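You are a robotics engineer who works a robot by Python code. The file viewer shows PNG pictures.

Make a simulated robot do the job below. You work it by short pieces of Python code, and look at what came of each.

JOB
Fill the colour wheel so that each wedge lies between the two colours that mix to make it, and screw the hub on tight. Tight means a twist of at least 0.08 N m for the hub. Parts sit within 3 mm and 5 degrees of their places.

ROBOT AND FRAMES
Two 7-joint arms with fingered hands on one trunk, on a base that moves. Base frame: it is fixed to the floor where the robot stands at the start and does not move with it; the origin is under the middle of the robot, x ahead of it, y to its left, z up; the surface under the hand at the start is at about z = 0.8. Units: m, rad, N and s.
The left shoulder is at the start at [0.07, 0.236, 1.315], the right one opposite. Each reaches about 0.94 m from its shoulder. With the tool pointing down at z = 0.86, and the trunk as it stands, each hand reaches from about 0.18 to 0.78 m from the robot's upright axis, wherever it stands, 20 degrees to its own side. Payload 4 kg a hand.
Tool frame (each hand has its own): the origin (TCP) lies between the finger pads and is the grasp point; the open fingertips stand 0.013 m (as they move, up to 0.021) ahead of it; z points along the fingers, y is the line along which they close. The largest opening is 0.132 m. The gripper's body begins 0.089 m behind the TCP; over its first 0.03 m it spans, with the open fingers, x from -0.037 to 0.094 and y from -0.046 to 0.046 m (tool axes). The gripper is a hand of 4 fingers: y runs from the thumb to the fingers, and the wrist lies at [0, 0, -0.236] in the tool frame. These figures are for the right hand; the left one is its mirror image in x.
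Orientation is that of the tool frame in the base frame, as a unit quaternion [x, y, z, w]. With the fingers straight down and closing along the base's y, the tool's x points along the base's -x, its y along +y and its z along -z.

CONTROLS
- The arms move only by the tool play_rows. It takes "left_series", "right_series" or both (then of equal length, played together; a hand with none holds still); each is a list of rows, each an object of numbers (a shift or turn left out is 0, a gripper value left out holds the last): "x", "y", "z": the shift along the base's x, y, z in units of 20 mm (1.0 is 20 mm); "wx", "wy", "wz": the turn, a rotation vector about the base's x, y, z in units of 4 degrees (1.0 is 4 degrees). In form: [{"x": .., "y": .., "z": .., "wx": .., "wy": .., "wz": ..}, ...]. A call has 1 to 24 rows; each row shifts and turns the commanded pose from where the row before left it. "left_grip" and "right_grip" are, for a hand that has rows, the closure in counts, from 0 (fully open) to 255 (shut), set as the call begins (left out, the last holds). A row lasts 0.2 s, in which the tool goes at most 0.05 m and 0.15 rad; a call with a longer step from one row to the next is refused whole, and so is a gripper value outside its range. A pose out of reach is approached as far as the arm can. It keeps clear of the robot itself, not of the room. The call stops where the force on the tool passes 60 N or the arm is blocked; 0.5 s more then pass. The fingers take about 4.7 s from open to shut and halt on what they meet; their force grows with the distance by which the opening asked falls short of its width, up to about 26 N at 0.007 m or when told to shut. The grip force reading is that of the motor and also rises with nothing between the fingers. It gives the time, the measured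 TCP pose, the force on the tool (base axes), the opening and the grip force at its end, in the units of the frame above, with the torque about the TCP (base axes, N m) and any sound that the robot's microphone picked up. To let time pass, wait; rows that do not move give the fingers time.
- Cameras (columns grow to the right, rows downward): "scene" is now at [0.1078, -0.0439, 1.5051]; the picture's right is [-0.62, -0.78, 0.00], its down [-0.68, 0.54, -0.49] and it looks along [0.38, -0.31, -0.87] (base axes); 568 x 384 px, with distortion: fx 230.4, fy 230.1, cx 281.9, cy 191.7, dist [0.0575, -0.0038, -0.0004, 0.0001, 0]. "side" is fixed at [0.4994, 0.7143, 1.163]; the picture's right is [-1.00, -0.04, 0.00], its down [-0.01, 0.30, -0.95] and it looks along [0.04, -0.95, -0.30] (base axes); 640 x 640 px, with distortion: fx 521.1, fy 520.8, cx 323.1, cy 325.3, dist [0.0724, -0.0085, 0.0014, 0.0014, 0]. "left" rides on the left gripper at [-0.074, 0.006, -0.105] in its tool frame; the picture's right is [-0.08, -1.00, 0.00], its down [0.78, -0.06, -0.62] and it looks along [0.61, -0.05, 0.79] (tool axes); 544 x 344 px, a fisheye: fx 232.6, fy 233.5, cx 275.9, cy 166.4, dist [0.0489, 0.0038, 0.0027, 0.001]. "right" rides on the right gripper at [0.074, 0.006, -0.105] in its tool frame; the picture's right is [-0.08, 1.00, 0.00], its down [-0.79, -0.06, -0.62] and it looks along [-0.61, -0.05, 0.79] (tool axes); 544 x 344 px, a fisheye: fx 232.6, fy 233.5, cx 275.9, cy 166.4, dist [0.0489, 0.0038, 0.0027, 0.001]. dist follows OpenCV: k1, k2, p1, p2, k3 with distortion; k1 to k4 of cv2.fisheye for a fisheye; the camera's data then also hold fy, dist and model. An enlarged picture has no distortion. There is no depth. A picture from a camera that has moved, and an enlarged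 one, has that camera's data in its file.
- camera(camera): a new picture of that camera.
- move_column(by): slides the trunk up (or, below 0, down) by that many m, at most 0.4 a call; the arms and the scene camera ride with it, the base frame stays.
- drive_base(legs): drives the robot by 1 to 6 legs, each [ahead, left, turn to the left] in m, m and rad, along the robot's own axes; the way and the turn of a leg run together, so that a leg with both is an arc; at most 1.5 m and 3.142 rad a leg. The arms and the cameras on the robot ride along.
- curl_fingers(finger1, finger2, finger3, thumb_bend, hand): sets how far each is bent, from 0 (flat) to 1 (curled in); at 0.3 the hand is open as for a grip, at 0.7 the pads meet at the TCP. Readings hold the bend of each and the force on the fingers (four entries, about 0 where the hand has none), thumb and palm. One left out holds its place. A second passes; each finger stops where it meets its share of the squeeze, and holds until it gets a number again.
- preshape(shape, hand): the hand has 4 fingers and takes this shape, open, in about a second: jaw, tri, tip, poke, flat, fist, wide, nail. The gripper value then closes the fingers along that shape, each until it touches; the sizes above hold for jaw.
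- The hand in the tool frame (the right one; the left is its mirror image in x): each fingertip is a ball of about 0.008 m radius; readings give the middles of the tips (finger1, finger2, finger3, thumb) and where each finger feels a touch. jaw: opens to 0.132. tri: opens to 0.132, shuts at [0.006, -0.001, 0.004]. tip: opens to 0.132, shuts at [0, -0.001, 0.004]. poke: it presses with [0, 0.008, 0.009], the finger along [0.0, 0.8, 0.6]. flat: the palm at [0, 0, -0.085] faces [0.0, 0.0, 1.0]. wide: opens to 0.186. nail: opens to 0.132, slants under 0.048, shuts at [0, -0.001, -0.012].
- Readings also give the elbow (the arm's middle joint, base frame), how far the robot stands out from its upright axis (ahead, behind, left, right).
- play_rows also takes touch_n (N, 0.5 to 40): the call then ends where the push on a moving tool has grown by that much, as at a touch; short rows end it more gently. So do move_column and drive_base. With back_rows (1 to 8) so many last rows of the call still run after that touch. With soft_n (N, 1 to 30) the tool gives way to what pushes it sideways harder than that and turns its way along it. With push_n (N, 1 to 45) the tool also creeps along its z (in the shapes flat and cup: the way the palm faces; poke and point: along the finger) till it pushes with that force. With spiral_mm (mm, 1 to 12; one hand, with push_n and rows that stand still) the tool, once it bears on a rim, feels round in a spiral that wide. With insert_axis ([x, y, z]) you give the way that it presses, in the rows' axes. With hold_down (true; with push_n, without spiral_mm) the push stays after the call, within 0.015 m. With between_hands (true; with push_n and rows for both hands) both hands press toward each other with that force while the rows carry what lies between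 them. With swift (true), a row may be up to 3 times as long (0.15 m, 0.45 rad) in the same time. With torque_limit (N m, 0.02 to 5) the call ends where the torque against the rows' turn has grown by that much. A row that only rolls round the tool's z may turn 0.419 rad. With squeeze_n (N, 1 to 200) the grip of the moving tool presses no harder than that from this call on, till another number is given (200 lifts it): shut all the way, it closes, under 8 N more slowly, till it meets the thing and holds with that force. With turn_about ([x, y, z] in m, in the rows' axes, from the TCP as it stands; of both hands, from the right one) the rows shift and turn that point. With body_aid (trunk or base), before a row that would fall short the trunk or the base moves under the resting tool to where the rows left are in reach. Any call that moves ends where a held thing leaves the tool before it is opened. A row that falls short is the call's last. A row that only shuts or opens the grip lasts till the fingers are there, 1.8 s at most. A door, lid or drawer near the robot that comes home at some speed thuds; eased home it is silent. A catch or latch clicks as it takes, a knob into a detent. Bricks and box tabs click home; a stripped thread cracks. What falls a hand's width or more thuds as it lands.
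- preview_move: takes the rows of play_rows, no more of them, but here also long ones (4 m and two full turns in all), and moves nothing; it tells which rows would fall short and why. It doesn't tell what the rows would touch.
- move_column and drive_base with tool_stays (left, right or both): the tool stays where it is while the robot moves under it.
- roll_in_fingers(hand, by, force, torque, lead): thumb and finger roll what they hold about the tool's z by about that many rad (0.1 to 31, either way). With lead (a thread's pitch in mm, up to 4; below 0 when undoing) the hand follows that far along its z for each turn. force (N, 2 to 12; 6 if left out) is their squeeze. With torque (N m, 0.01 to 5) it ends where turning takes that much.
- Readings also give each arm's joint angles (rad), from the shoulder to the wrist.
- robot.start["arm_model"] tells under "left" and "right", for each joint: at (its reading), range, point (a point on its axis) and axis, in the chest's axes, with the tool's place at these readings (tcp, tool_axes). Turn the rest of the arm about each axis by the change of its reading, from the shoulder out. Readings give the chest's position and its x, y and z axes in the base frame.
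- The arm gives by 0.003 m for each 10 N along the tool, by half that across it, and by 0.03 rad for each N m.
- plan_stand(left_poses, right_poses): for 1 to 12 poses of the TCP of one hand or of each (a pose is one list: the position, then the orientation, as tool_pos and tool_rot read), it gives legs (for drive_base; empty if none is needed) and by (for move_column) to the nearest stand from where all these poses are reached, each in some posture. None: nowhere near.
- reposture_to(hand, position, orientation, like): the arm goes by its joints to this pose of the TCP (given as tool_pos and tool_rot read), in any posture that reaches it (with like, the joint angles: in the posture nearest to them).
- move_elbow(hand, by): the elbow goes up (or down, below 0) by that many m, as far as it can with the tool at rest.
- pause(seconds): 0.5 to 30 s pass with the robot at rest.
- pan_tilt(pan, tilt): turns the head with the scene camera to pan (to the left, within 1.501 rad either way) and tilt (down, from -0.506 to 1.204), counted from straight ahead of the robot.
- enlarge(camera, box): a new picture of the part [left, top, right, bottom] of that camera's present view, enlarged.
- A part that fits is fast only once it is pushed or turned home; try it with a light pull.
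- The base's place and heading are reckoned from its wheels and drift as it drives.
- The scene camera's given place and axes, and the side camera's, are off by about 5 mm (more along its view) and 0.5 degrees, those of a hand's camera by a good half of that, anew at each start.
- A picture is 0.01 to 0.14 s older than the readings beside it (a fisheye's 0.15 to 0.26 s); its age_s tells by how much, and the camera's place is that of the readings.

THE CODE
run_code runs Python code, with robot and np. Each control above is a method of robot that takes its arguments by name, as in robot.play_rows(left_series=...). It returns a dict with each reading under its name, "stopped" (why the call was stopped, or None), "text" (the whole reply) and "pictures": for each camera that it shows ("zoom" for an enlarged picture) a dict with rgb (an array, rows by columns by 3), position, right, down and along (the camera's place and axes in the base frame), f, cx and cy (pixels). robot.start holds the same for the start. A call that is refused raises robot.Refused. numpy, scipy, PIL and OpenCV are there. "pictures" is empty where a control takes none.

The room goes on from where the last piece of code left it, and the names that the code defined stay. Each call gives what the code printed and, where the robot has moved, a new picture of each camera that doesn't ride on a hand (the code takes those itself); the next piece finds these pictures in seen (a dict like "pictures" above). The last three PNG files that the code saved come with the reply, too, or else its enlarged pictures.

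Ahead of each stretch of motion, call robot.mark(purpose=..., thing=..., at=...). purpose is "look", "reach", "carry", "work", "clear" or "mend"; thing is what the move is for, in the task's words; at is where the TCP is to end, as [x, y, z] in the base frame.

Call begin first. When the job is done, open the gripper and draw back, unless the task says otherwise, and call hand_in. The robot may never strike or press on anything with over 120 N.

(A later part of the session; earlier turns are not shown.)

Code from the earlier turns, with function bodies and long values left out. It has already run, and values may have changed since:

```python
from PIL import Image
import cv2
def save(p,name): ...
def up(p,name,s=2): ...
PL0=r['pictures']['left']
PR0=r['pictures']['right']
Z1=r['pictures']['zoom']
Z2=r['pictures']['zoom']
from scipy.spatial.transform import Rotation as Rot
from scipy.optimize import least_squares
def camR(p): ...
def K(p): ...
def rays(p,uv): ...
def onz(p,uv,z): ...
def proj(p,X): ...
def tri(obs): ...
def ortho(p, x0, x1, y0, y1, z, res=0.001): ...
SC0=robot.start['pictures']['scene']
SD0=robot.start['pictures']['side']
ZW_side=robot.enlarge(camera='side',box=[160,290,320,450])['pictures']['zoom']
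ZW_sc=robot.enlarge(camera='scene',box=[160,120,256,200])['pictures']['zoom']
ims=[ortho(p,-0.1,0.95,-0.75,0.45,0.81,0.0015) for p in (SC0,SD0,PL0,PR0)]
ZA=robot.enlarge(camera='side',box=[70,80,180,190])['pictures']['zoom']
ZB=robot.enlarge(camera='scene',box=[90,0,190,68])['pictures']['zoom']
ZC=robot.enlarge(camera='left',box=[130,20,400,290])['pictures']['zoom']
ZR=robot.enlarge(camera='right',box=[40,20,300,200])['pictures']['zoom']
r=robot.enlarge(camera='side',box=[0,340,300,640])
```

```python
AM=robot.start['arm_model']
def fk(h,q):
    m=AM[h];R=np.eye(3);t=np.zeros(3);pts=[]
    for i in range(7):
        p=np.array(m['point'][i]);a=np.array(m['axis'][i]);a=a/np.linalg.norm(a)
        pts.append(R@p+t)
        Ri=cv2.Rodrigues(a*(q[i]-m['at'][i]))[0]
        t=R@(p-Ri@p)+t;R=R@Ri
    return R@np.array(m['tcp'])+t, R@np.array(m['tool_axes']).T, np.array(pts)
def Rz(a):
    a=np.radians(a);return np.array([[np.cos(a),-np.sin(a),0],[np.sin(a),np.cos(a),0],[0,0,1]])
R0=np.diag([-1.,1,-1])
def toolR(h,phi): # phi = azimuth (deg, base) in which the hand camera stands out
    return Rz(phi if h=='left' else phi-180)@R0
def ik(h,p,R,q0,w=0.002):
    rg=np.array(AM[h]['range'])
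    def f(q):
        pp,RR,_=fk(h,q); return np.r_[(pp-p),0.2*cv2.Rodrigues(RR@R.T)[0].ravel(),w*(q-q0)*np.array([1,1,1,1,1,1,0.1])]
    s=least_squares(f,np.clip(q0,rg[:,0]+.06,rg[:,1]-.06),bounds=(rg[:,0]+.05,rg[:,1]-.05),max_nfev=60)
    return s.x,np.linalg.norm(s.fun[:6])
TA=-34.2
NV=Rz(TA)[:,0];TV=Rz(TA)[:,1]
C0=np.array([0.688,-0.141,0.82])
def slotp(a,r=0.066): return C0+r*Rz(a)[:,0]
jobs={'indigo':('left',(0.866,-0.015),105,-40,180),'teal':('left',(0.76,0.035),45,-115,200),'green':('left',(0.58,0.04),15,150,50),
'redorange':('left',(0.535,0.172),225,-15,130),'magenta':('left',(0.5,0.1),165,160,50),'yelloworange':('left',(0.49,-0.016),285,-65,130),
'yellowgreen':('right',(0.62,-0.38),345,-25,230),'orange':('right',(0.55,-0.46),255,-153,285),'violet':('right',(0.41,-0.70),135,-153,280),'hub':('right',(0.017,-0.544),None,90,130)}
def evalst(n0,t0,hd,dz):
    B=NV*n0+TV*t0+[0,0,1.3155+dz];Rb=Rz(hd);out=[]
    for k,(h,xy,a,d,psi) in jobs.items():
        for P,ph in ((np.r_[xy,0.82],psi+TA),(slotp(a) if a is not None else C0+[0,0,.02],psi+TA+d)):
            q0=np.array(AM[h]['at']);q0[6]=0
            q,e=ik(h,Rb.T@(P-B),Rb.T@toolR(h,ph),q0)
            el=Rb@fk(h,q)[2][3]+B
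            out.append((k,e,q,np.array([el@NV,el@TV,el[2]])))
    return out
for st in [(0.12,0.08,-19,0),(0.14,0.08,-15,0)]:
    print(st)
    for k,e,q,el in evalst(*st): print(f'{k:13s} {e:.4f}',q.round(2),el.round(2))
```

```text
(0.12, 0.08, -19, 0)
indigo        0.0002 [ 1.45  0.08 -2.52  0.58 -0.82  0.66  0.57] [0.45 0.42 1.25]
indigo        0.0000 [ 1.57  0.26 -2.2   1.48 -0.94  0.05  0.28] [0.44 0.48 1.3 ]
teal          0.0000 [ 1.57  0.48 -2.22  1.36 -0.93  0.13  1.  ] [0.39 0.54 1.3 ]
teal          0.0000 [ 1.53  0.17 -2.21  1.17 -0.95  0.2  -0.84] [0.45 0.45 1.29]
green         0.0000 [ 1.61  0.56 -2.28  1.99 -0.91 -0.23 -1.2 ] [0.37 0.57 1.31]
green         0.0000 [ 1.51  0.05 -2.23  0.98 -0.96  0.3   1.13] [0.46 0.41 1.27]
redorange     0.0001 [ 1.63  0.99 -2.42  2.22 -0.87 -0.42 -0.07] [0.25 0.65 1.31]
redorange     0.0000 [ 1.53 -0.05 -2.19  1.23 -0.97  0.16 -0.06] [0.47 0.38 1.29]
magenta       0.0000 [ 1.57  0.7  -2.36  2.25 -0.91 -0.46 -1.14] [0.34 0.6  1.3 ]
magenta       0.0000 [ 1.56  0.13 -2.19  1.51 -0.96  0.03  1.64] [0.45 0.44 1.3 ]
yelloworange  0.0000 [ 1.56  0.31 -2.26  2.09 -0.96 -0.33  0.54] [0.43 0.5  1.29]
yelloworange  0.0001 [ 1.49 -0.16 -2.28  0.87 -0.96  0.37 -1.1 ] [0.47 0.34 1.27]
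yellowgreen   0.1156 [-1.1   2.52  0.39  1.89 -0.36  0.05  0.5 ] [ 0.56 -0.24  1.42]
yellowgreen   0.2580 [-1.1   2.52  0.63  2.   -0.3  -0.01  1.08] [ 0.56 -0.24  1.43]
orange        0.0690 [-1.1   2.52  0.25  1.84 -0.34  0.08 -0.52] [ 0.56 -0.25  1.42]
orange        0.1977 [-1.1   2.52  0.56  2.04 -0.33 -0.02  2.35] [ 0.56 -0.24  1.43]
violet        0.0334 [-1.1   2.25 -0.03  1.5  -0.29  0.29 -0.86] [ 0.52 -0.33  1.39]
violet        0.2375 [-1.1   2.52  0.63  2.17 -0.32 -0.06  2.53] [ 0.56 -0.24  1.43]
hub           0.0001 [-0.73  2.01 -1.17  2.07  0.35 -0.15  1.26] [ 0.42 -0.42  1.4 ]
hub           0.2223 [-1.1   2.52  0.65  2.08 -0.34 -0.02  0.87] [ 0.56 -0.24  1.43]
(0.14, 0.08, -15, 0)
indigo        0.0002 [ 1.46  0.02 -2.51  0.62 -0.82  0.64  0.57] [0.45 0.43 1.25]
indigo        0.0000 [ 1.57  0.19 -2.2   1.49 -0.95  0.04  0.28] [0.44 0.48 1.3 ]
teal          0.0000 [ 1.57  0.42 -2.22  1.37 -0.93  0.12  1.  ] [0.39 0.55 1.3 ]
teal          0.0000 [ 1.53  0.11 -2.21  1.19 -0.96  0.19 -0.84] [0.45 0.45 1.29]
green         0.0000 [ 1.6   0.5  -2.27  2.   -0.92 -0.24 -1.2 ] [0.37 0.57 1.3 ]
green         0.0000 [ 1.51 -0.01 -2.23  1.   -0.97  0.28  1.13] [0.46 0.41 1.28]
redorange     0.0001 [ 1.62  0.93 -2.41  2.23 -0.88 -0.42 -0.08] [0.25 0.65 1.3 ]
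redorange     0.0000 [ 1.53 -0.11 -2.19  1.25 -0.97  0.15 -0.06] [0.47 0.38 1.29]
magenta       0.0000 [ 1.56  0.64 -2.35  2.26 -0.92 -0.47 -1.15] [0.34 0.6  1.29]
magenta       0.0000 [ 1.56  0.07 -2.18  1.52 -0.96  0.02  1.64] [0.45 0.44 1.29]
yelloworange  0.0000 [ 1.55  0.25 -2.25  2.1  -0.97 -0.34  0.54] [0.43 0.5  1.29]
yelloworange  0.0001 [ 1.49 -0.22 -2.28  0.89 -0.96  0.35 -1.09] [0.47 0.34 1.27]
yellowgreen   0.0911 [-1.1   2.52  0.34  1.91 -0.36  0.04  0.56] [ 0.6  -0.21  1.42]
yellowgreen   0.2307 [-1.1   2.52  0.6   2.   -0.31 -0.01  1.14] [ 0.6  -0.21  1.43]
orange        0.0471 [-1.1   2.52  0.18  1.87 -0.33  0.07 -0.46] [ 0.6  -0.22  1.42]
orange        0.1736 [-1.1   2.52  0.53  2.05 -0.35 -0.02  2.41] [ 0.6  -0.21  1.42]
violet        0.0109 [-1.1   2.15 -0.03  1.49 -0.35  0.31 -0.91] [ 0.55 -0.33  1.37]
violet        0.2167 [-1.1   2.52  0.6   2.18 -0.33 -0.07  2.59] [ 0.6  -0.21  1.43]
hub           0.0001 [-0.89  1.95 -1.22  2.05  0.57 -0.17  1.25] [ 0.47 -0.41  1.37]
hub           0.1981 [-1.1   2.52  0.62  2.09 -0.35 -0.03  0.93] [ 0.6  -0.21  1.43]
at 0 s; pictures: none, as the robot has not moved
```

```python
QN=np.array([2.0,0.33,-1.95,1.85,-1.2,0.4,0])
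def evalst(n0,t0,hd,dz):
    B=NV*n0+TV*t0+[0,0,1.3155+dz];Rb=Rz(hd);out=[]
    for k,(h,xy,a,d,psi) in jobs.items():
        for P,ph in ((np.r_[xy,0.82],psi+TA),(slotp(a) if a is not None else C0+[0,0,.02],psi+TA+d)):
            q,e=ik(h,Rb.T@(P-B),Rb.T@toolR(h,ph),QN)
            pts=fk(h,q)[2]@Rb.T+B
            el=pts[3]
            out.append((k,e,q,np.array([el@NV,el@TV,el[2]])))
    return out
for st in [(0.12,0.08,-19,0),(0.15,0.10,-17,0)]:
    print(st)
    for k,e,q,el in evalst(*st): print(f'{k:13s} {e:.4f}',q.round(2),el.round(2))
def pose(h,P,ph): return list(map(float,P))+list(map(float,Rot.from_matrix(toolR(h,ph)).as_quat()))
LP=[];RP=[]
for k,(h,xy,a,d,psi) in jobs.items():
    for P,ph in ((np.r_[xy,0.82],psi+TA),(slotp(a) if a is not None else C0+[0,0,.02],psi+TA+d)):
        (LP if h=='left' else RP).append(pose(h,P,ph))
print(robot.plan_stand(left_poses=LP,right_poses=RP)['text'])
```

```text
(0.12, 0.08, -19, 0)
indigo        0.0002 [ 1.45  0.08 -2.52  0.58 -0.82  0.66  0.57] [0.45 0.42 1.25]
indigo        0.0000 [ 1.56  0.26 -2.2   1.48 -0.95  0.05  0.28] [0.43 0.48 1.3 ]
teal          0.0000 [ 1.56  0.48 -2.22  1.36 -0.93  0.12  1.  ] [0.39 0.54 1.3 ]
teal          0.0000 [ 1.53  0.17 -2.21  1.17 -0.96  0.2  -0.84] [0.45 0.45 1.28]
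green         0.0000 [ 1.6   0.57 -2.28  1.99 -0.92 -0.23 -1.2 ] [0.37 0.57 1.31]
green         0.0001 [ 1.5   0.05 -2.23  0.98 -0.97  0.3   1.12] [0.46 0.41 1.27]
redorange     0.0000 [ 1.62  0.99 -2.41  2.22 -0.88 -0.42 -0.08] [0.25 0.65 1.3 ]
redorange     0.0000 [ 1.53 -0.05 -2.19  1.23 -0.97  0.16 -0.06] [0.46 0.38 1.28]
magenta       0.0000 [ 1.57  0.7  -2.36  2.25 -0.91 -0.46 -1.14] [0.34 0.6  1.29]
magenta       0.0000 [ 1.56  0.14 -2.18  1.51 -0.96  0.03  1.64] [0.45 0.44 1.29]
yelloworange  0.0000 [ 1.56  0.32 -2.25  2.09 -0.96 -0.33  0.54] [0.42 0.5  1.29]
yelloworange  0.0001 [ 1.49 -0.16 -2.28  0.87 -0.96  0.36 -1.1 ] [0.47 0.34 1.27]
yellowgreen   0.0000 [ 1.55  0.43 -2.2   1.34 -0.95  0.12  0.35] [ 0.59 -0.16  1.29]
yellowgreen   0.0049 [ 1.44 -0.35 -2.52  0.57 -0.84  0.62  1.06] [0.51 0.09 1.25]
orange        0.0000 [ 1.6   0.68 -2.25  1.51 -0.91  0.06 -0.73] [ 0.57 -0.25  1.3 ]
orange        0.0000 [ 1.52  0.01 -2.19  1.15 -0.97  0.2   2.32] [ 0.57 -0.02  1.28]
violet        0.0000 [ 1.58  1.09 -2.3   1.22 -0.89  0.24 -1.27] [ 0.5  -0.37  1.3 ]
violet        0.0000 [ 1.52 -0.17 -2.18  1.2  -0.99  0.16  2.63] [0.55 0.04 1.28]
hub           0.0001 [ 1.32  2.23 -2.24  2.05 -0.72 -0.21  0.8 ] [ 0.13 -0.46  1.35]
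hub           0.0000 [ 1.54 -0.16 -2.2   1.04 -1.    0.28  0.86] [0.55 0.04 1.29]
(0.15, 0.1, -17, 0)
indigo        0.0001 [ 1.48  0.14 -2.31  0.79 -0.93  0.44  0.53] [0.46 0.47 1.27]
indigo        0.0000 [ 1.57  0.22 -2.19  1.57 -0.95  0.    0.35] [0.46 0.5  1.3 ]
teal          0.0000 [ 1.58  0.47 -2.22  1.48 -0.93  0.06  1.07] [0.41 0.57 1.3 ]
teal          0.0000 [ 1.54  0.15 -2.19  1.29 -0.96  0.14 -0.77] [0.47 0.47 1.29]
green         0.0000 [ 1.59  0.51 -2.28  2.05 -0.93 -0.29 -1.12] [0.4  0.58 1.3 ]
green         0.0000 [ 1.52  0.05 -2.2   1.11 -0.97  0.22  1.2 ] [0.48 0.44 1.28]
redorange     0.0001 [ 1.59  0.94 -2.41  2.29 -0.88 -0.49 -0.01] [0.28 0.67 1.3 ]
redorange     0.0000 [ 1.53 -0.09 -2.18  1.31 -0.98  0.11  0.01] [0.49 0.39 1.29]
magenta       0.0000 [ 1.54  0.62 -2.36  2.31 -0.93 -0.52 -1.05] [0.37 0.61 1.28]
magenta       0.0000 [ 1.56  0.08 -2.18  1.58 -0.97 -0.01  1.71] [0.47 0.45 1.29]
yelloworange  0.0000 [ 1.54  0.22 -2.25  2.14 -0.98 -0.37  0.64] [0.45 0.5  1.29]
yelloworange  0.0001 [ 1.5  -0.17 -2.23  0.99 -0.97  0.28 -1.03] [0.49 0.36 1.27]
yellowgreen   0.0000 [ 1.59  0.56 -2.23  1.54 -0.92  0.04  0.41] [ 0.62 -0.17  1.3 ]
yellowgreen   0.0001 [ 1.49 -0.17 -2.27  0.88 -0.96  0.35  1.05] [0.58 0.07 1.27]
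orange        0.0000 [ 1.63  0.82 -2.29  1.67 -0.89 -0.02 -0.71] [ 0.6  -0.26  1.31]
orange        0.0000 [ 1.55  0.14 -2.18  1.38 -0.96  0.09  2.42] [ 0.62 -0.02  1.29]
violet        0.0000 [ 1.62  1.25 -2.32  1.33 -0.89  0.17 -1.31] [ 0.5  -0.37  1.3 ]
violet        0.0000 [ 1.54 -0.07 -2.17  1.42 -0.98  0.06  2.74] [0.6  0.05 1.29]
hub           0.0001 [ 1.27  2.33 -2.28  2.01 -0.64 -0.15  0.7 ] [ 0.15 -0.43  1.36]
hub           0.0000 [ 1.57 -0.02 -2.17  1.3  -0.99  0.16  0.97] [0.6  0.03 1.3 ]
legs: [[0.225, -0.075, 0.0], [0.0, 0.0, -0.262]]
by: 0.1
at 0 s; pictures: scene, side
```

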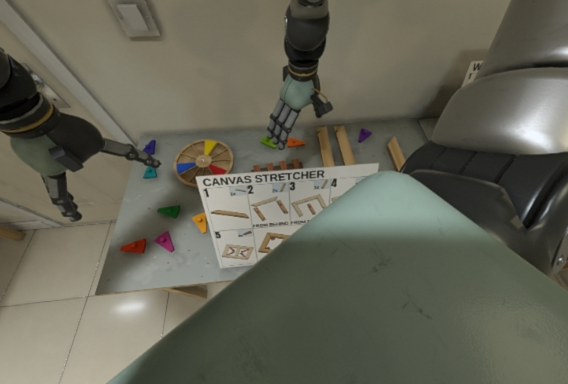

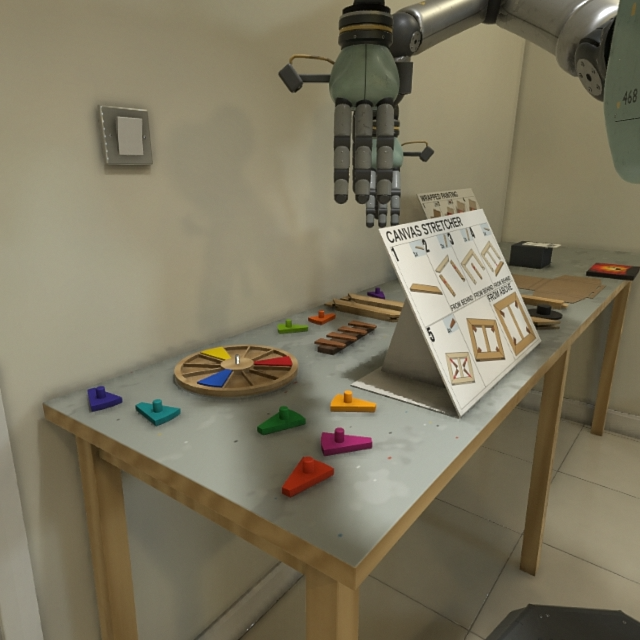

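```python
def nt(P): P=np.asarray(P);return np.stack([P@NV,P@TV,P[...,2]],-1)
def fromnt(n,t,z): return NV*n+TV*t+np.array([0,0,z])
def simrep(B,hd,P,ph,qs=None,qn=QN):
    Rb=Rz(hd);h='right';q0=np.array(AM[h]['at']) if qs is None else qs
    q1,e=ik(h,Rb.T@(P-B),Rb.T@toolR(h,ph),qn)
    print('target',q1.round(2),e)
    for s in np.linspace(0,1,9):
        p,R,pts=fk(h,q0+(q1-q0)*s);p=Rb@p+B;R=Rb@R;pts=pts@Rb.T+B
        print(f'{s:.2f} tcp',nt(p).round(3),'z',nt(R[:,2]).round(2),'cam',nt(p+R@[0.1,0,-0.11]).round(3),'elb',nt(pts[3]).round(2))
B=fromnt(0.15,0.10,1.3155)
simrep(B,-17,np.array([0.41,-0.70,1.05])-0.05*NV,270+TA)
simrep(B,-17,np.array([0.62,-0.38,1.05])-0.05*NV,230+TA)
simrep(np.array([0.004,-0.002,1.3155]),0,np.array([0.40,-0.50,1.12]),230)
```

```text
target [ 2.37  1.38 -2.52  1.53 -1.42  0.18 -1.18] 0.06355337636585061
0.00 tcp [ 0.66  -0.114  1.058] z [ 0.01  0.   -1.  ] cam [ 0.564 -0.143  1.167] elb [ 0.5  -0.33  1.47]
0.12 tcp [ 0.685 -0.215  1.083] z [ 0.08 -0.02 -1.  ] cam [ 0.579 -0.24   1.185] elb [ 0.44 -0.37  1.47]
0.25 tcp [ 0.679 -0.288  1.08 ] z [ 0.11  0.02 -0.99] cam [ 0.572 -0.319  1.178] elb [ 0.39 -0.41  1.45]
0.38 tcp [ 0.667 -0.322  1.05 ] z [ 0.11  0.1  -0.99] cam [ 0.563 -0.369  1.146] elb [ 0.36 -0.43  1.4 ]
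0.50 tcp [ 0.662 -0.322  1.012] z [ 0.08  0.19 -0.98] cam [ 0.568 -0.392  1.103] elb [ 0.36 -0.44  1.36]
0.62 tcp [ 0.668 -0.303  0.98 ] z [ 0.04  0.24 -0.97] cam [ 0.593 -0.398  1.067] elb [ 0.38 -0.44  1.32]
0.75 tcp [ 0.684 -0.288  0.967] z [-0.    0.24 -0.97] cam [ 0.636 -0.399  1.053] elb [ 0.41 -0.43  1.31]
0.88 tcp [ 0.707 -0.295  0.975] z [-0.02  0.16 -0.99] cam [ 0.685 -0.409  1.068] elb [ 0.44 -0.42  1.33]
1.00 tcp [ 0.728 -0.335  1.008] z [-0.01  0.04 -1.  ] cam [ 0.729 -0.439  1.115] elb [ 0.45 -0.4   1.36]
target [ 2.06  0.72 -2.09  1.98 -1.26  0.27  0.63] 1.2322429166512015e-05
0.00 tcp [ 0.66  -0.114  1.058] z [ 0.01  0.   -1.  ] cam [ 0.564 -0.143  1.167] elb [ 0.5  -0.33  1.47]
0.12 tcp [ 0.663 -0.176  1.063] z [ 0.04  0.09 -1.  ] cam [ 0.559 -0.196  1.167] elb [ 0.44 -0.39  1.45]
0.25 tcp [ 0.652 -0.185  1.041] z [ 0.04  0.24 -0.97] cam [ 0.548 -0.21   1.144] elb [ 0.41 -0.42  1.39]
0.38 tcp [ 0.644 -0.144  1.014] z [ 0.    0.39 -0.92] cam [ 0.543 -0.187  1.115] elb [ 0.41 -0.43  1.33]
0.50 tcp [ 0.638 -0.07   0.999] z [-0.07  0.5  -0.86] cam [ 0.546 -0.138  1.095] elb [ 0.44 -0.41  1.28]
0.62 tcp [0.629 0.005 1.   ] z [-0.16  0.52 -0.84] cam [ 0.553 -0.083  1.091] elb [ 0.49 -0.38  1.26]
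0.75 tcp [0.623 0.056 1.008] z [-0.22  0.43 -0.88] cam [ 0.561 -0.043  1.1  ] elb [ 0.55 -0.33  1.29]
0.88 tcp [0.634 0.067 1.02 ] z [-0.17  0.24 -0.96] cam [ 0.58  -0.028  1.12 ] elb [ 0.58 -0.27  1.35]
1.00 tcp [0.676 0.034 1.05 ] z [-0. -0. -1.] cam [ 0.612 -0.042  1.16 ] elb [ 0.59 -0.23  1.44]
target [ 2.51  1.23 -2.52  1.81 -1.42  0.28 -0.4 ] 0.07615844569737619
0.00 tcp [ 0.555 -0.054  1.058] z [ 0.01  0.   -1.  ] cam [ 0.472 -0.111  1.167] elb [ 0.46 -0.31  1.47]
0.12 tcp [ 0.593 -0.136  1.08 ] z [ 0.06  0.03 -1.  ] cam [ 0.498 -0.187  1.183] elb [ 0.42 -0.37  1.47]
0.25 tcp [ 0.597 -0.185  1.073] z [ 0.05  0.12 -0.99] cam [ 0.502 -0.242  1.172] elb [ 0.38 -0.42  1.44]
0.38 tcp [ 0.589 -0.191  1.046] z [ 0.01  0.22 -0.97] cam [ 0.501 -0.264  1.142] elb [ 0.37 -0.45  1.39]
0.50 tcp [ 0.58  -0.163  1.02 ] z [-0.06  0.31 -0.95] cam [ 0.507 -0.256  1.11 ] elb [ 0.38 -0.45  1.34]
0.62 tcp [ 0.578 -0.123  1.008] z [-0.12  0.34 -0.93] cam [ 0.525 -0.234  1.092] elb [ 0.41 -0.43  1.32]
0.75 tcp [ 0.586 -0.095  1.013] z [-0.14  0.3  -0.94] cam [ 0.556 -0.214  1.096] elb [ 0.44 -0.4   1.32]
0.88 tcp [ 0.609 -0.096  1.036] z [-0.09  0.2  -0.98] cam [ 0.595 -0.213  1.126] elb [ 0.46 -0.38  1.36]
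1.00 tcp [ 0.645 -0.134  1.08 ] z [ 0.01  0.06 -1.  ] cam [ 0.634 -0.24   1.184] elb [ 0.45 -0.37  1.41]
at 0 s; pictures: none, as the robot has not moved
```

```python
def zoom(cam,c,half):
    W,H={'side':(640,640),'scene':(568,384),'left':(544,344),'right':(544,344)}[cam]
    half=int(min(half,H//2));u=int(round(np.clip(c[0],half,W-half)));v=int(round(np.clip(c[1],half,H-half)))
    r=robot.enlarge(camera=cam,box=[u-half,v-half,u+half,v+half]);p=dict(r['pictures']['zoom']);p['cam']=cam
    p['rd']={k:v for k,v in r.items() if k not in('pictures','text')}
    return p
def tpose(r,h): return np.array(r[h+'_tool_pos'],float),Rot.from_quat(r[h+'_tool_rot']).as_matrix()
TIPZ={}
for h,P,nm in (('left',PL0,'a.png'),('right',PR0,'b.png')):
    p,R=tpose(robot.start,h);T=np.array(robot.start[h+'_fingertips'])@R.T+p
    uv=proj(P,T);ims=[]
    for c in (uv[1],uv[3]):
        z=zoom(h,c,60);TIPZ.setdefault(h,[]).append(z)
        im=np.ascontiguousarray((255*(z['rgb']/255.)**0.6).astype(np.uint8))
        for X in T:
            d=X-z['position'];D=np.linalg.norm(d);d/=D;a=np.cross(d,[0,0,1]);a/=np.linalg.norm(a);b=np.cross(d,a)
            th=np.linspace(0,6.283,60)[:,None];q=proj(z,X+0.008*(np.cos(th)*a+np.sin(th)*b))
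            for w in q:
                if abs(w).max()<2000: cv2.circle(im,(int(round(w[0])),int(round(w[1]))),1,(255,0,0),-1)
        ims.append(im)
    Image.fromarray(np.hstack(ims)).save(nm)
print(z['rd'].keys()); print(z['rd'].get('left_tool_pos'),z['rd'].get('left_tool_rot'),z['rd'].get('left_fingertips'))
```

```text
dict_keys(['stopped', '3.37 times; it has an f, cx and cy of its own'])
None None None
at 0 s; pictures: a.png, b.png
```

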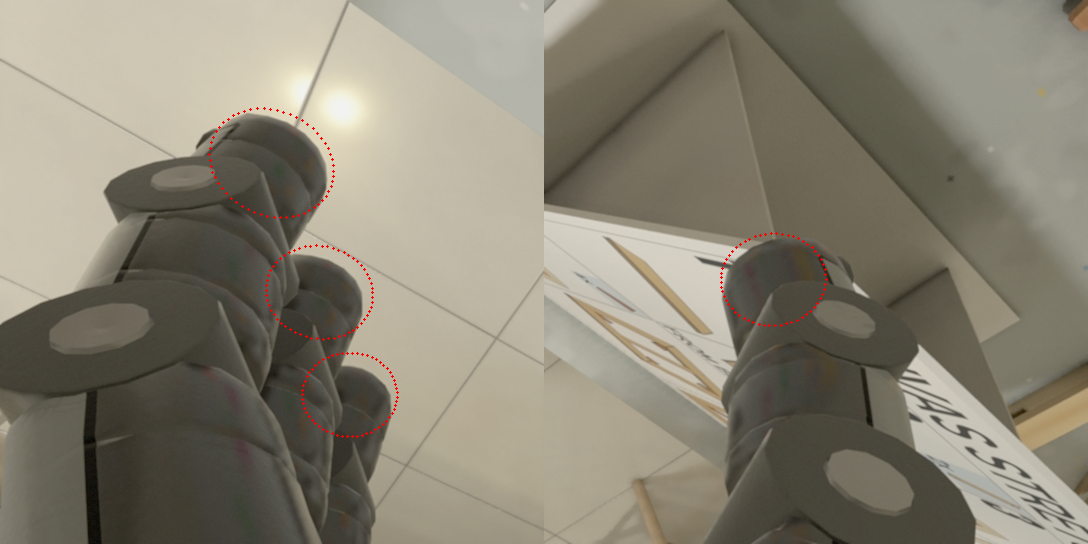

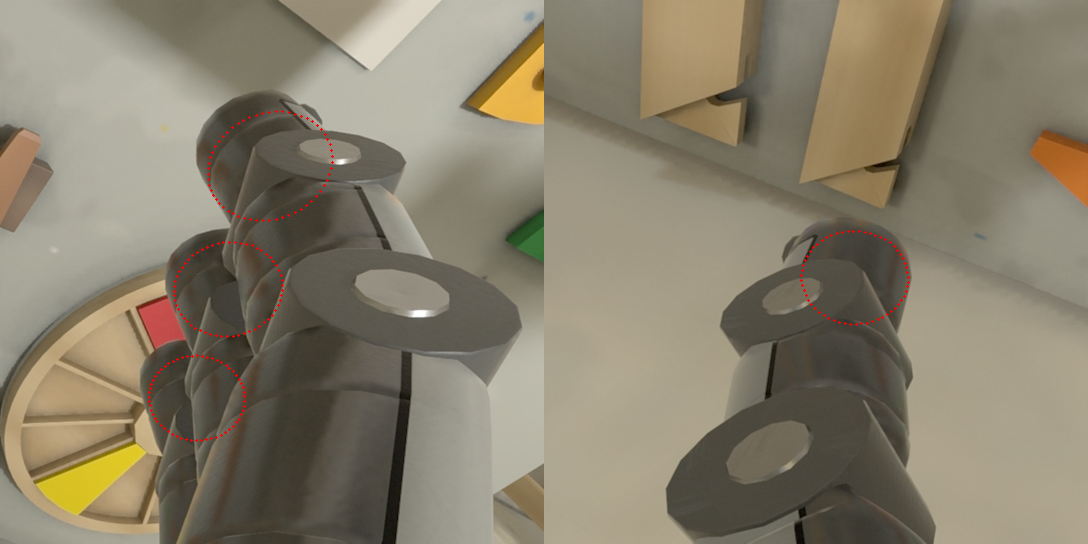

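```python
from scipy.ndimage import map_coordinates, gaussian_filter1d
from scipy.spatial import ConvexHull
CAL={c:np.zeros(6) for c in ('left','right','side','scene')}
def cor(p,cal=None):
    c=(cal or CAL)[p['cam']];R=camR(p);q=dict(p);q['position']=np.asarray(p['position'])+R@c[:3]
    R=R@cv2.Rodrigues(np.array(c[3:],float))[0];q['right'],q['down'],q['along']=R.T;return q
def samp(img,uv):
    return np.stack([map_coordinates(img[...,k],[uv[...,1],uv[...,0]],order=1,mode='nearest') for k in range(img.shape[2])],-1)
def findedge(img,uv,nr,w,thr=0,sign=0):
    s=np.arange(-w-2,w+2.01,0.5);tg=nr[:,::-1]*[1,-1]
    P=uv[:,None,:]+s[None,:,None]*nr[:,None,:]
    V=sum(samp(img,P+k*tg[:,None,:]) for k in(-2,-1,0,1,2))/5
    G=gaussian_filter1d(V,1.8,axis=1,order=1)*2
    G=np.linalg.norm(G,axis=2) if sign==0 else np.maximum(sign*G.sum(2),0)
    Gw=G*np.exp(-0.5*(s/(w*1.0))**2)*(abs(s)<=w)
    i=Gw.argmax(1);ar=np.arange(len(uv))
    for _ in range(3):
        i=np.clip(i,1,len(s)-2);i=i+(G[ar,i+1]>G[ar,i]).astype(int)-(G[ar,i-1]>G[ar,i]).astype(int)
    i=np.clip(i,1,len(s)-2)
    a,b,c=G[ar,i-1],G[ar,i],G[ar,i+1];off=np.clip(0.5*(a-c)/np.minimum(a-2*b+c,-1e-9),-1,1)
    d=s[i]+0.5*off;H,W=img.shape[:2];E=uv+d[:,None]*nr
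    ok=(b>thr)&(b>=a)&(b>=c)&(E[:,0]>3)&(E[:,0]<W-4)&(E[:,1]>3)&(E[:,1]<H-4)
    return E,ok
TIPOBS=[]
arcs={'left':[[(-110,20),(-110,20),(-100,20),None],[None,None,None,(-200,-70)]],'right':[[(-200,-80),(-200,-95),(-200,-115),None],[None,None,None,(-110,20)]]}
def tipedges(z,X,arc,w=22):
    zc=cor(z);d=X-zc['position'];d/=np.linalg.norm(d);a=np.cross(d,[0,0,1]);a/=np.linalg.norm(a);b=np.cross(d,a)
    th=np.linspace(0,6.283,72)[:,None];q=proj(zc,X+0.008*(np.cos(th)*a+np.sin(th)*b));c=q.mean(0)
    nr=(q-c)/np.linalg.norm(q-c,axis=1,keepdims=True);an=np.degrees(np.arctan2(nr[:,1],nr[:,0]))
    m=((an-arc[0])%360)<(arc[1]-arc[0])
    E,ok=findedge(z['rgb'].astype(float),q[m],nr[m],w,8,1);return E[ok]
out=[]
for h in('left','right'):
    p,R=tpose(robot.start,h)
    Tt=np.array([[0.023,0.074,0.005],[0,0.074,0.005],[-0.023,0.074,0.005],[0,-0.0757,0.004]])*[(-1 if h=='left' else 1),1,1]
    T=Tt@R.T+p;row=[]
    for z,ar in zip(TIPZ[h],arcs[h]):
        im=z['rgb'].copy()
        for X,a in zip(T,ar):
            if a: 
                E=tipedges(z,X,a);TIPOBS.append((z,X,E))
                for e in E: cv2.circle(im,(int(round(e[0])),int(round(e[1]))),1,(0,255,0),-1)
        row.append(im)
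    out.append(np.hstack(row))
    print(h,'cam in tool',R.T@(z['position']-p),(R.T@camR(z)).T)
Image.fromarray(np.vstack(out)).save('a.png')
def tipres(cal,rad):
    o=[]
    for z,X,E in TIPOBS:
        zc=cor(z,cal);d=rays(zc,E);o.append(np.linalg.norm(np.cross(d,X-zc['position']),axis=1)-rad)
    return np.concatenate(o)
SIG=np.array([.002,.002,.003,.004,.004,.004])
def f(x):
    cal={'left':x[:6],'right':x[6:12]}
    return np.r_[tipres(cal,x[12])/0.0004,x[:6]/SIG,x[6:12]/SIG,(x[12]-0.008)/0.0005]
s=least_squares(f,np.r_[np.zeros(12),0.008],loss='soft_l1',x_scale=0.001);print(s.x,np.median(abs(s.fun))*0.4)
CAL['left']=s.x[:6];CAL['right']=s.x[6:12]
```

```text
left cam in tool [-0.072   0.0045 -0.1065] [[-0.0768 -0.997  -0.    ]
 [ 0.7855 -0.0605 -0.6158]
 [ 0.614  -0.0473  0.7879]]
right cam in tool [ 0.0749  0.0054 -0.1044] [[-0.0778  0.997  -0.0004]
 [-0.7852 -0.0615 -0.6162]
 [-0.6144 -0.0476  0.7876]]
[-0.0001 -0.0019  0.0028  0.0035  0.0017  0.0032  0.0012  0.0025 -0.0013  0.0037 -0.0036  0.005   0.0085] 0.10355738384169866
at 0 s; pictures: a.png
```

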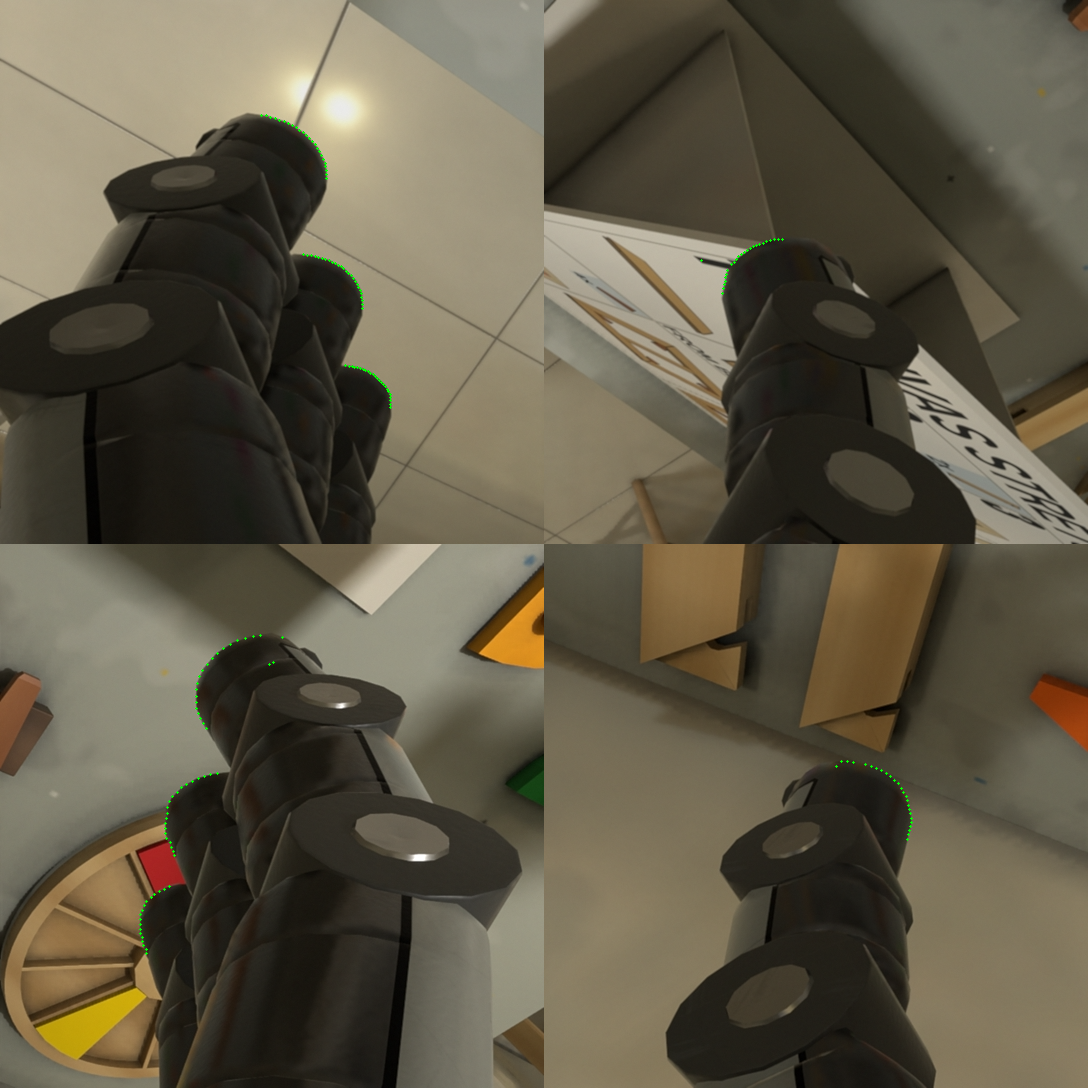

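```python
# wedge frame: origin on peg axis at the underside, x toward the wide end
G=dict(rp=0.066,ri=0.030,ro=0.092,g=0.002,h=0.010,pr=0.006,ph=0.015)
def outline(G,n=7):
    a=np.radians(15);g=G['g']
    def cornerang(r): return a-np.arcsin(g/r)
    ai=cornerang(G['ri']);ao=cornerang(G['ro']);th=np.linspace(-ao,ao,n)
    P=np.r_[[[G['ri']*np.cos(ai),G['ri']*np.sin(ai)],[G['ri']*np.cos(ai),-G['ri']*np.sin(ai)]],np.c_[G['ro']*np.cos(th),G['ro']*np.sin(th)]]
    return P-[G['rp'],0]
def body(G):
    o=outline(G);return np.r_[np.c_[o,np.zeros(len(o))],np.c_[o,np.full(len(o),G['h'])]]
def peg(G):
    th=np.linspace(0,2*np.pi,24,endpoint=False);c=np.c_[np.cos(th),np.sin(th)];e=0.0022
    return np.vstack([np.c_[r*c,np.full(24,G['h']+z)] for r,z in((G['pr'],0),(G['pr'],G['ph']-e),(G['pr']-0.3*e,G['ph']-0.3*e),(G['pr']-e,G['ph']))])
def hull(q): return q[ConvexHull(q).vertices]
def sdh(H,E):
    d=np.roll(H,-1,0)-H;n=np.c_[d[:,1],-d[:,0]];n/=np.linalg.norm(n,axis=1,keepdims=True)
    return ((E[:,None,:]-H[None])*n[None]).sum(2).max(1)
def wR(w): 
    R=Rz(w[3])
    return R if len(w)==4 else R@cv2.Rodrigues(np.radians([w[4],w[5],0.]))[0]
def whulls(zc,w,G):
    R=wR(w);return hull(proj(zc,body(G)@R.T+w[:3])),hull(proj(zc,peg(G)@R.T+w[:3]))
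def wres(zc,w,G,E):
    a,b=whulls(zc,w,G);return np.minimum(sdh(a,E),sdh(b,E))
HUE=dict(indigo=250,teal=180,green=130,redorange=8,magenta=325,yelloworange=38,yellowgreen=78,orange=19,violet=275,blue=222,red=356,yellow=50)
def mask(z,name,dh=16,smin=0.5):
    hsv=cv2.cvtColor(cv2.GaussianBlur(z['rgb'],(0,0),1.0).astype(np.float32)/255,cv2.COLOR_RGB2HSV)
    return ((abs((hsv[...,0]-HUE[name]+180)%360-180)<dh)&(hsv[...,1]>smin)&(hsv[...,2]>0.08)).astype(np.uint8)
def contour(z,name,c,smin=0.5,dh=16):
    m=cv2.morphologyEx(mask(z,name,dh,smin),cv2.MORPH_OPEN,np.ones((3,3),np.uint8))
    cs=[k[:,0,:].astype(float) for k in cv2.findContours(m,cv2.RETR_EXTERNAL,cv2.CHAIN_APPROX_NONE)[0] if cv2.contourArea(k)>300]
    if not cs: return np.zeros((0,2))
    k=min(cs,key=lambda k:np.linalg.norm(k.mean(0)-c))
    k=gaussian_filter1d(k,2.5,axis=0,mode='wrap');t=np.roll(k,-2,0)-np.roll(k,2,0);n=np.c_[t[:,1],-t[:,0]];n/=np.linalg.norm(n,axis=1,keepdims=True)+1e-9
    st=max(1,len(k)//90);E,ok=findedge(z['rgb'].astype(float),k[::st],n[::st],3,5);return E[ok]
def draw(z,w,E=None,im=None):
    zc=cor(z);im=z['rgb'].copy() if im is None else im;R=wR(w)
    b=proj(zc,body(G)@R.T+w[:3]);n=len(b)//2
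    for q in list(whulls(zc,w,G))+[b[n:]]: cv2.polylines(im,[(q*16).round().astype(np.int32)],True,(255,255,255),1,cv2.LINE_AA,4)
    if E is not None:
        for e in E: cv2.circle(im,(int(round(e[0])),int(round(e[1]))),1,(0,0,0),-1)
    return im
def sheet(ims,name,cols=3,size=400):
    ims=[cv2.resize(i,(size,int(size*i.shape[0]/i.shape[1])),interpolation=cv2.INTER_AREA if i.shape[1]>size else cv2.INTER_CUBIC) for i in ims]
    ims=[np.pad(i,((0,size-i.shape[0]),(0,0),(0,0))) for i in ims]
    while len(ims)%cols: ims.append(np.zeros_like(ims[0]))
    Image.fromarray(np.vstack([np.hstack(ims[i:i+cols]) for i in range(0,len(ims),cols)])).save(name)
W={k:np.r_[v[1],0.8,v[2]-v[3]] for k,v in jobs.items() if k!='hub'}
full={'side':SD0,'scene':SC0,'left':PL0,'right':PR0}
vis={'side':['indigo','teal','green','redorange','magenta','yelloworange','yellowgreen','orange'],'scene':['green','redorange','magenta','violet','indigo'],
'left':['magenta','yelloworange','yellowgreen','orange'],'right':['violet','orange','yellowgreen','yelloworange','green','magenta']}
OBS=[]
for c,L in vis.items():
    for k in L:
        u=proj(full[c],W[k][:3]+[0,0,.01])[0];z=zoom(c,u,{'side':54,'scene':47,'left':45,'right':45}[c])
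        E=contour(z,k,proj(z,W[k][:3]+[0,0,.01])[0],0.75 if k in('yelloworange','orange') else 0.5);OBS.append((k,z,E))
names=list(W);gk=list(G);cams=['left','right','side','scene']
SIGS={'left':SIG,'right':SIG,'side':np.array([.004,.004,.008,.007,.007,.007]),'scene':np.array([.004,.004,.008,.007,.007,.007])}
def unpack(x):
    cal={c:x[6*i:6*i+6] for i,c in enumerate(cams)};g=dict(zip(gk,x[24:31]))
    w={k:np.array([x[33+3*i],x[34+3*i],x[31],x[35+3*i]*1000]) for i,k in enumerate(names)};return cal,g,w
G0=np.array([G[k] for k in gk])
def f(x):
    cal,g,w=unpack(x)
    return np.concatenate([tipres(cal,x[32])/0.0008]+[cal[c]/SIGS[c] for c in cams]+[[(x[32]-0.008)/0.0005],(x[24:31]-G0)/0.003]+[wres(cor(z,cal),w[k],g,E)/2.0 for k,z,E in OBS if len(E)])
x0=np.r_[np.concatenate([CAL[c] for c in cams]),G0,0.8,0.0084,np.concatenate([[W[k][0],W[k][1],W[k][3]/1000] for k in names])]
import time;t=time.time()
s=least_squares(f,x0,loss='soft_l1',x_scale=0.001,max_nfev=15)
s=least_squares(f,s.x,loss='cauchy',x_scale=0.001,max_nfev=15);print(time.time()-t)
CAL,G,W=unpack(s.x);print(CAL,G,W,s.x[32],sep='\n')
for k,z,E in OBS: print(k,z['cam'],len(E),np.median(abs(wres(cor(z),W[k],G,E))).round(2) if len(E) else '')
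ims=[]
for k,z,E in OBS:
    im=draw(z,W[k],E);H=np.vstack(whulls(cor(z),W[k],G));c=(H.min(0)+H.max(0))/2;r=int((H.max(0)-H.min(0)).max()+30)
    ims.append(cv2.getRectSubPix(im,(r,r),tuple(map(float,c))))
sheet(ims,'a.png',6,260)
```

```text
13.981014013290405
{'left': array([-0.0006, -0.0027,  0.003 , -0.0016,  0.005 ,  0.0016]), 'right': array([ 0.002 ,  0.0026, -0.0012,  0.006 , -0.0094,  0.0097]), 'side': array([-0.0006, -0.0006,  0.0018, -0.0035,  0.0023, -0.0048]), 'scene': array([ 0.0027, -0.0041, -0.0003, -0.0071, -0.0022,  0.0072])}
{'rp': np.float64(0.07162636102614643), 'ri': np.float64(0.02941175992467954), 'ro': np.float64(0.09573188304332814), 'g': np.float64(0.002288919899004594), 'h': np.float64(0.009472678826160897), 'pr': np.float64(0.006485396280065642), 'ph': np.float64(0.016221165295644338)}
{'indigo': array([  0.872 ,  -0.0142,   0.8004, 135.174 ]), 'teal': array([  0.7704,   0.0273,   0.8004, 149.9609]), 'green': array([   0.5838,    0.0416,    0.8004, -134.1409]), 'redorange': array([  0.5399,   0.172 ,   0.8004, 238.5205]), 'magenta': array([0.5033, 0.1008, 0.8004, 5.2855]), 'yelloworange': array([  0.4918,  -0.016 ,   0.8004, 346.4717]), 'yellowgreen': array([  0.6222,  -0.3843,   0.8004, 367.5253]), 'orange': array([  0.5534,  -0.4595,   0.8004, 407.418 ]), 'violet': array([  0.4065,  -0.7036,   0.8004, 287.6182])}
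0.008589090987813916
indigo side 91 0.32
teal side 102 0.45
green side 94 0.48
redorange side 91 0.68
magenta side 88 0.78
yelloworange side 96 0.47
yellowgreen side 96 0.26
orange side 100 0.14
green scene 109 0.16
redorange scene 131 0.18
magenta scene 105 0.55
violet scene 146 0.4
indigo scene 156 0.19
magenta left 96 0.25
yelloworange left 101 0.65
yellowgreen left 120 0.32
orange left 155 0.25
violet right 95 0.69
orange right 103 0.34
yellowgreen right 104 0.49
yelloworange right 92 0.72
green right 93 0.37
magenta right 155 1.01
at 0 s; pictures: a.png
```

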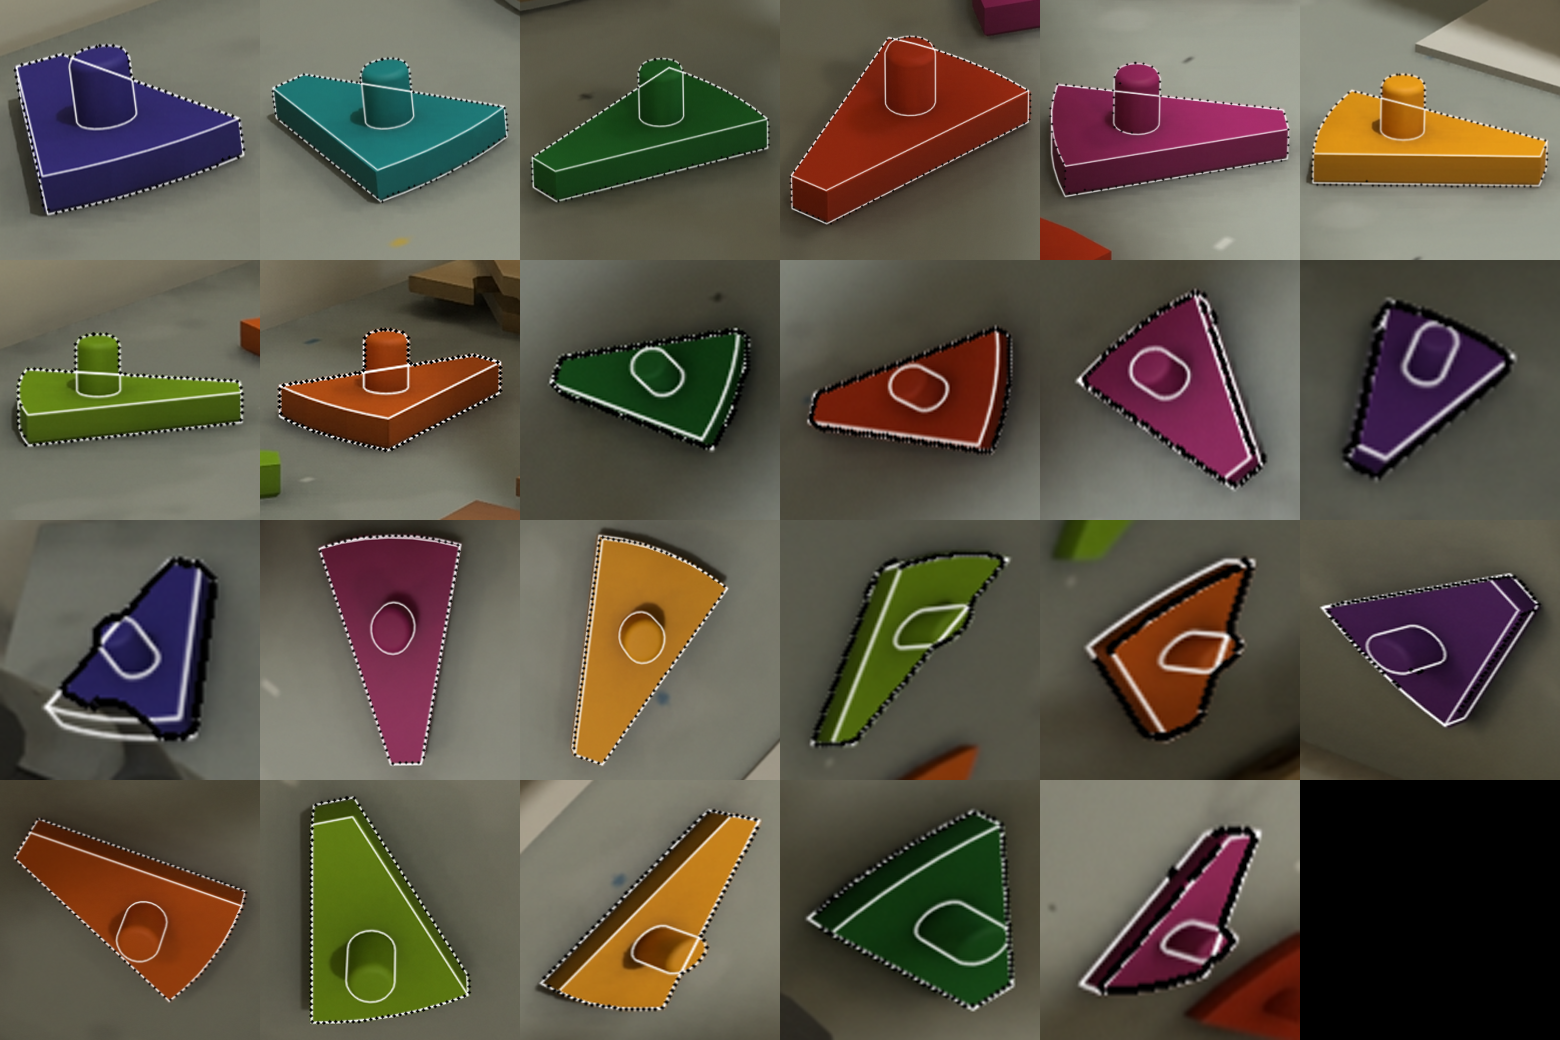

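```python
ZWs=zoom('side',(236,368),68);ZWc=zoom('scene',(204,163),47);ZWr=zoom('right',(372,178),46)
def big(z,name,box,s=3,gam=0.8):
    im=z if isinstance(z,np.ndarray) else z['rgb']
    im=(255*(im[box[1]:box[3],box[0]:box[2]]/255.)**gam).astype(np.uint8);Image.fromarray(cv2.resize(im,None,fx=s,fy=s,interpolation=cv2.INTER_CUBIC)).save(name)
big(ZWs,'a.png',(0,180,640,480),2.5)
o=[ortho(cor(z),0.57,0.81,-0.26,-0.02,0.816,0.0004) for z in(ZWc,ZWr,ZWs)]
Image.fromarray(np.hstack(o)).save('b.png')
up(ZWr,'c.png')
```

```text
at 0 s; pictures: a.png, b.png, c.png
```

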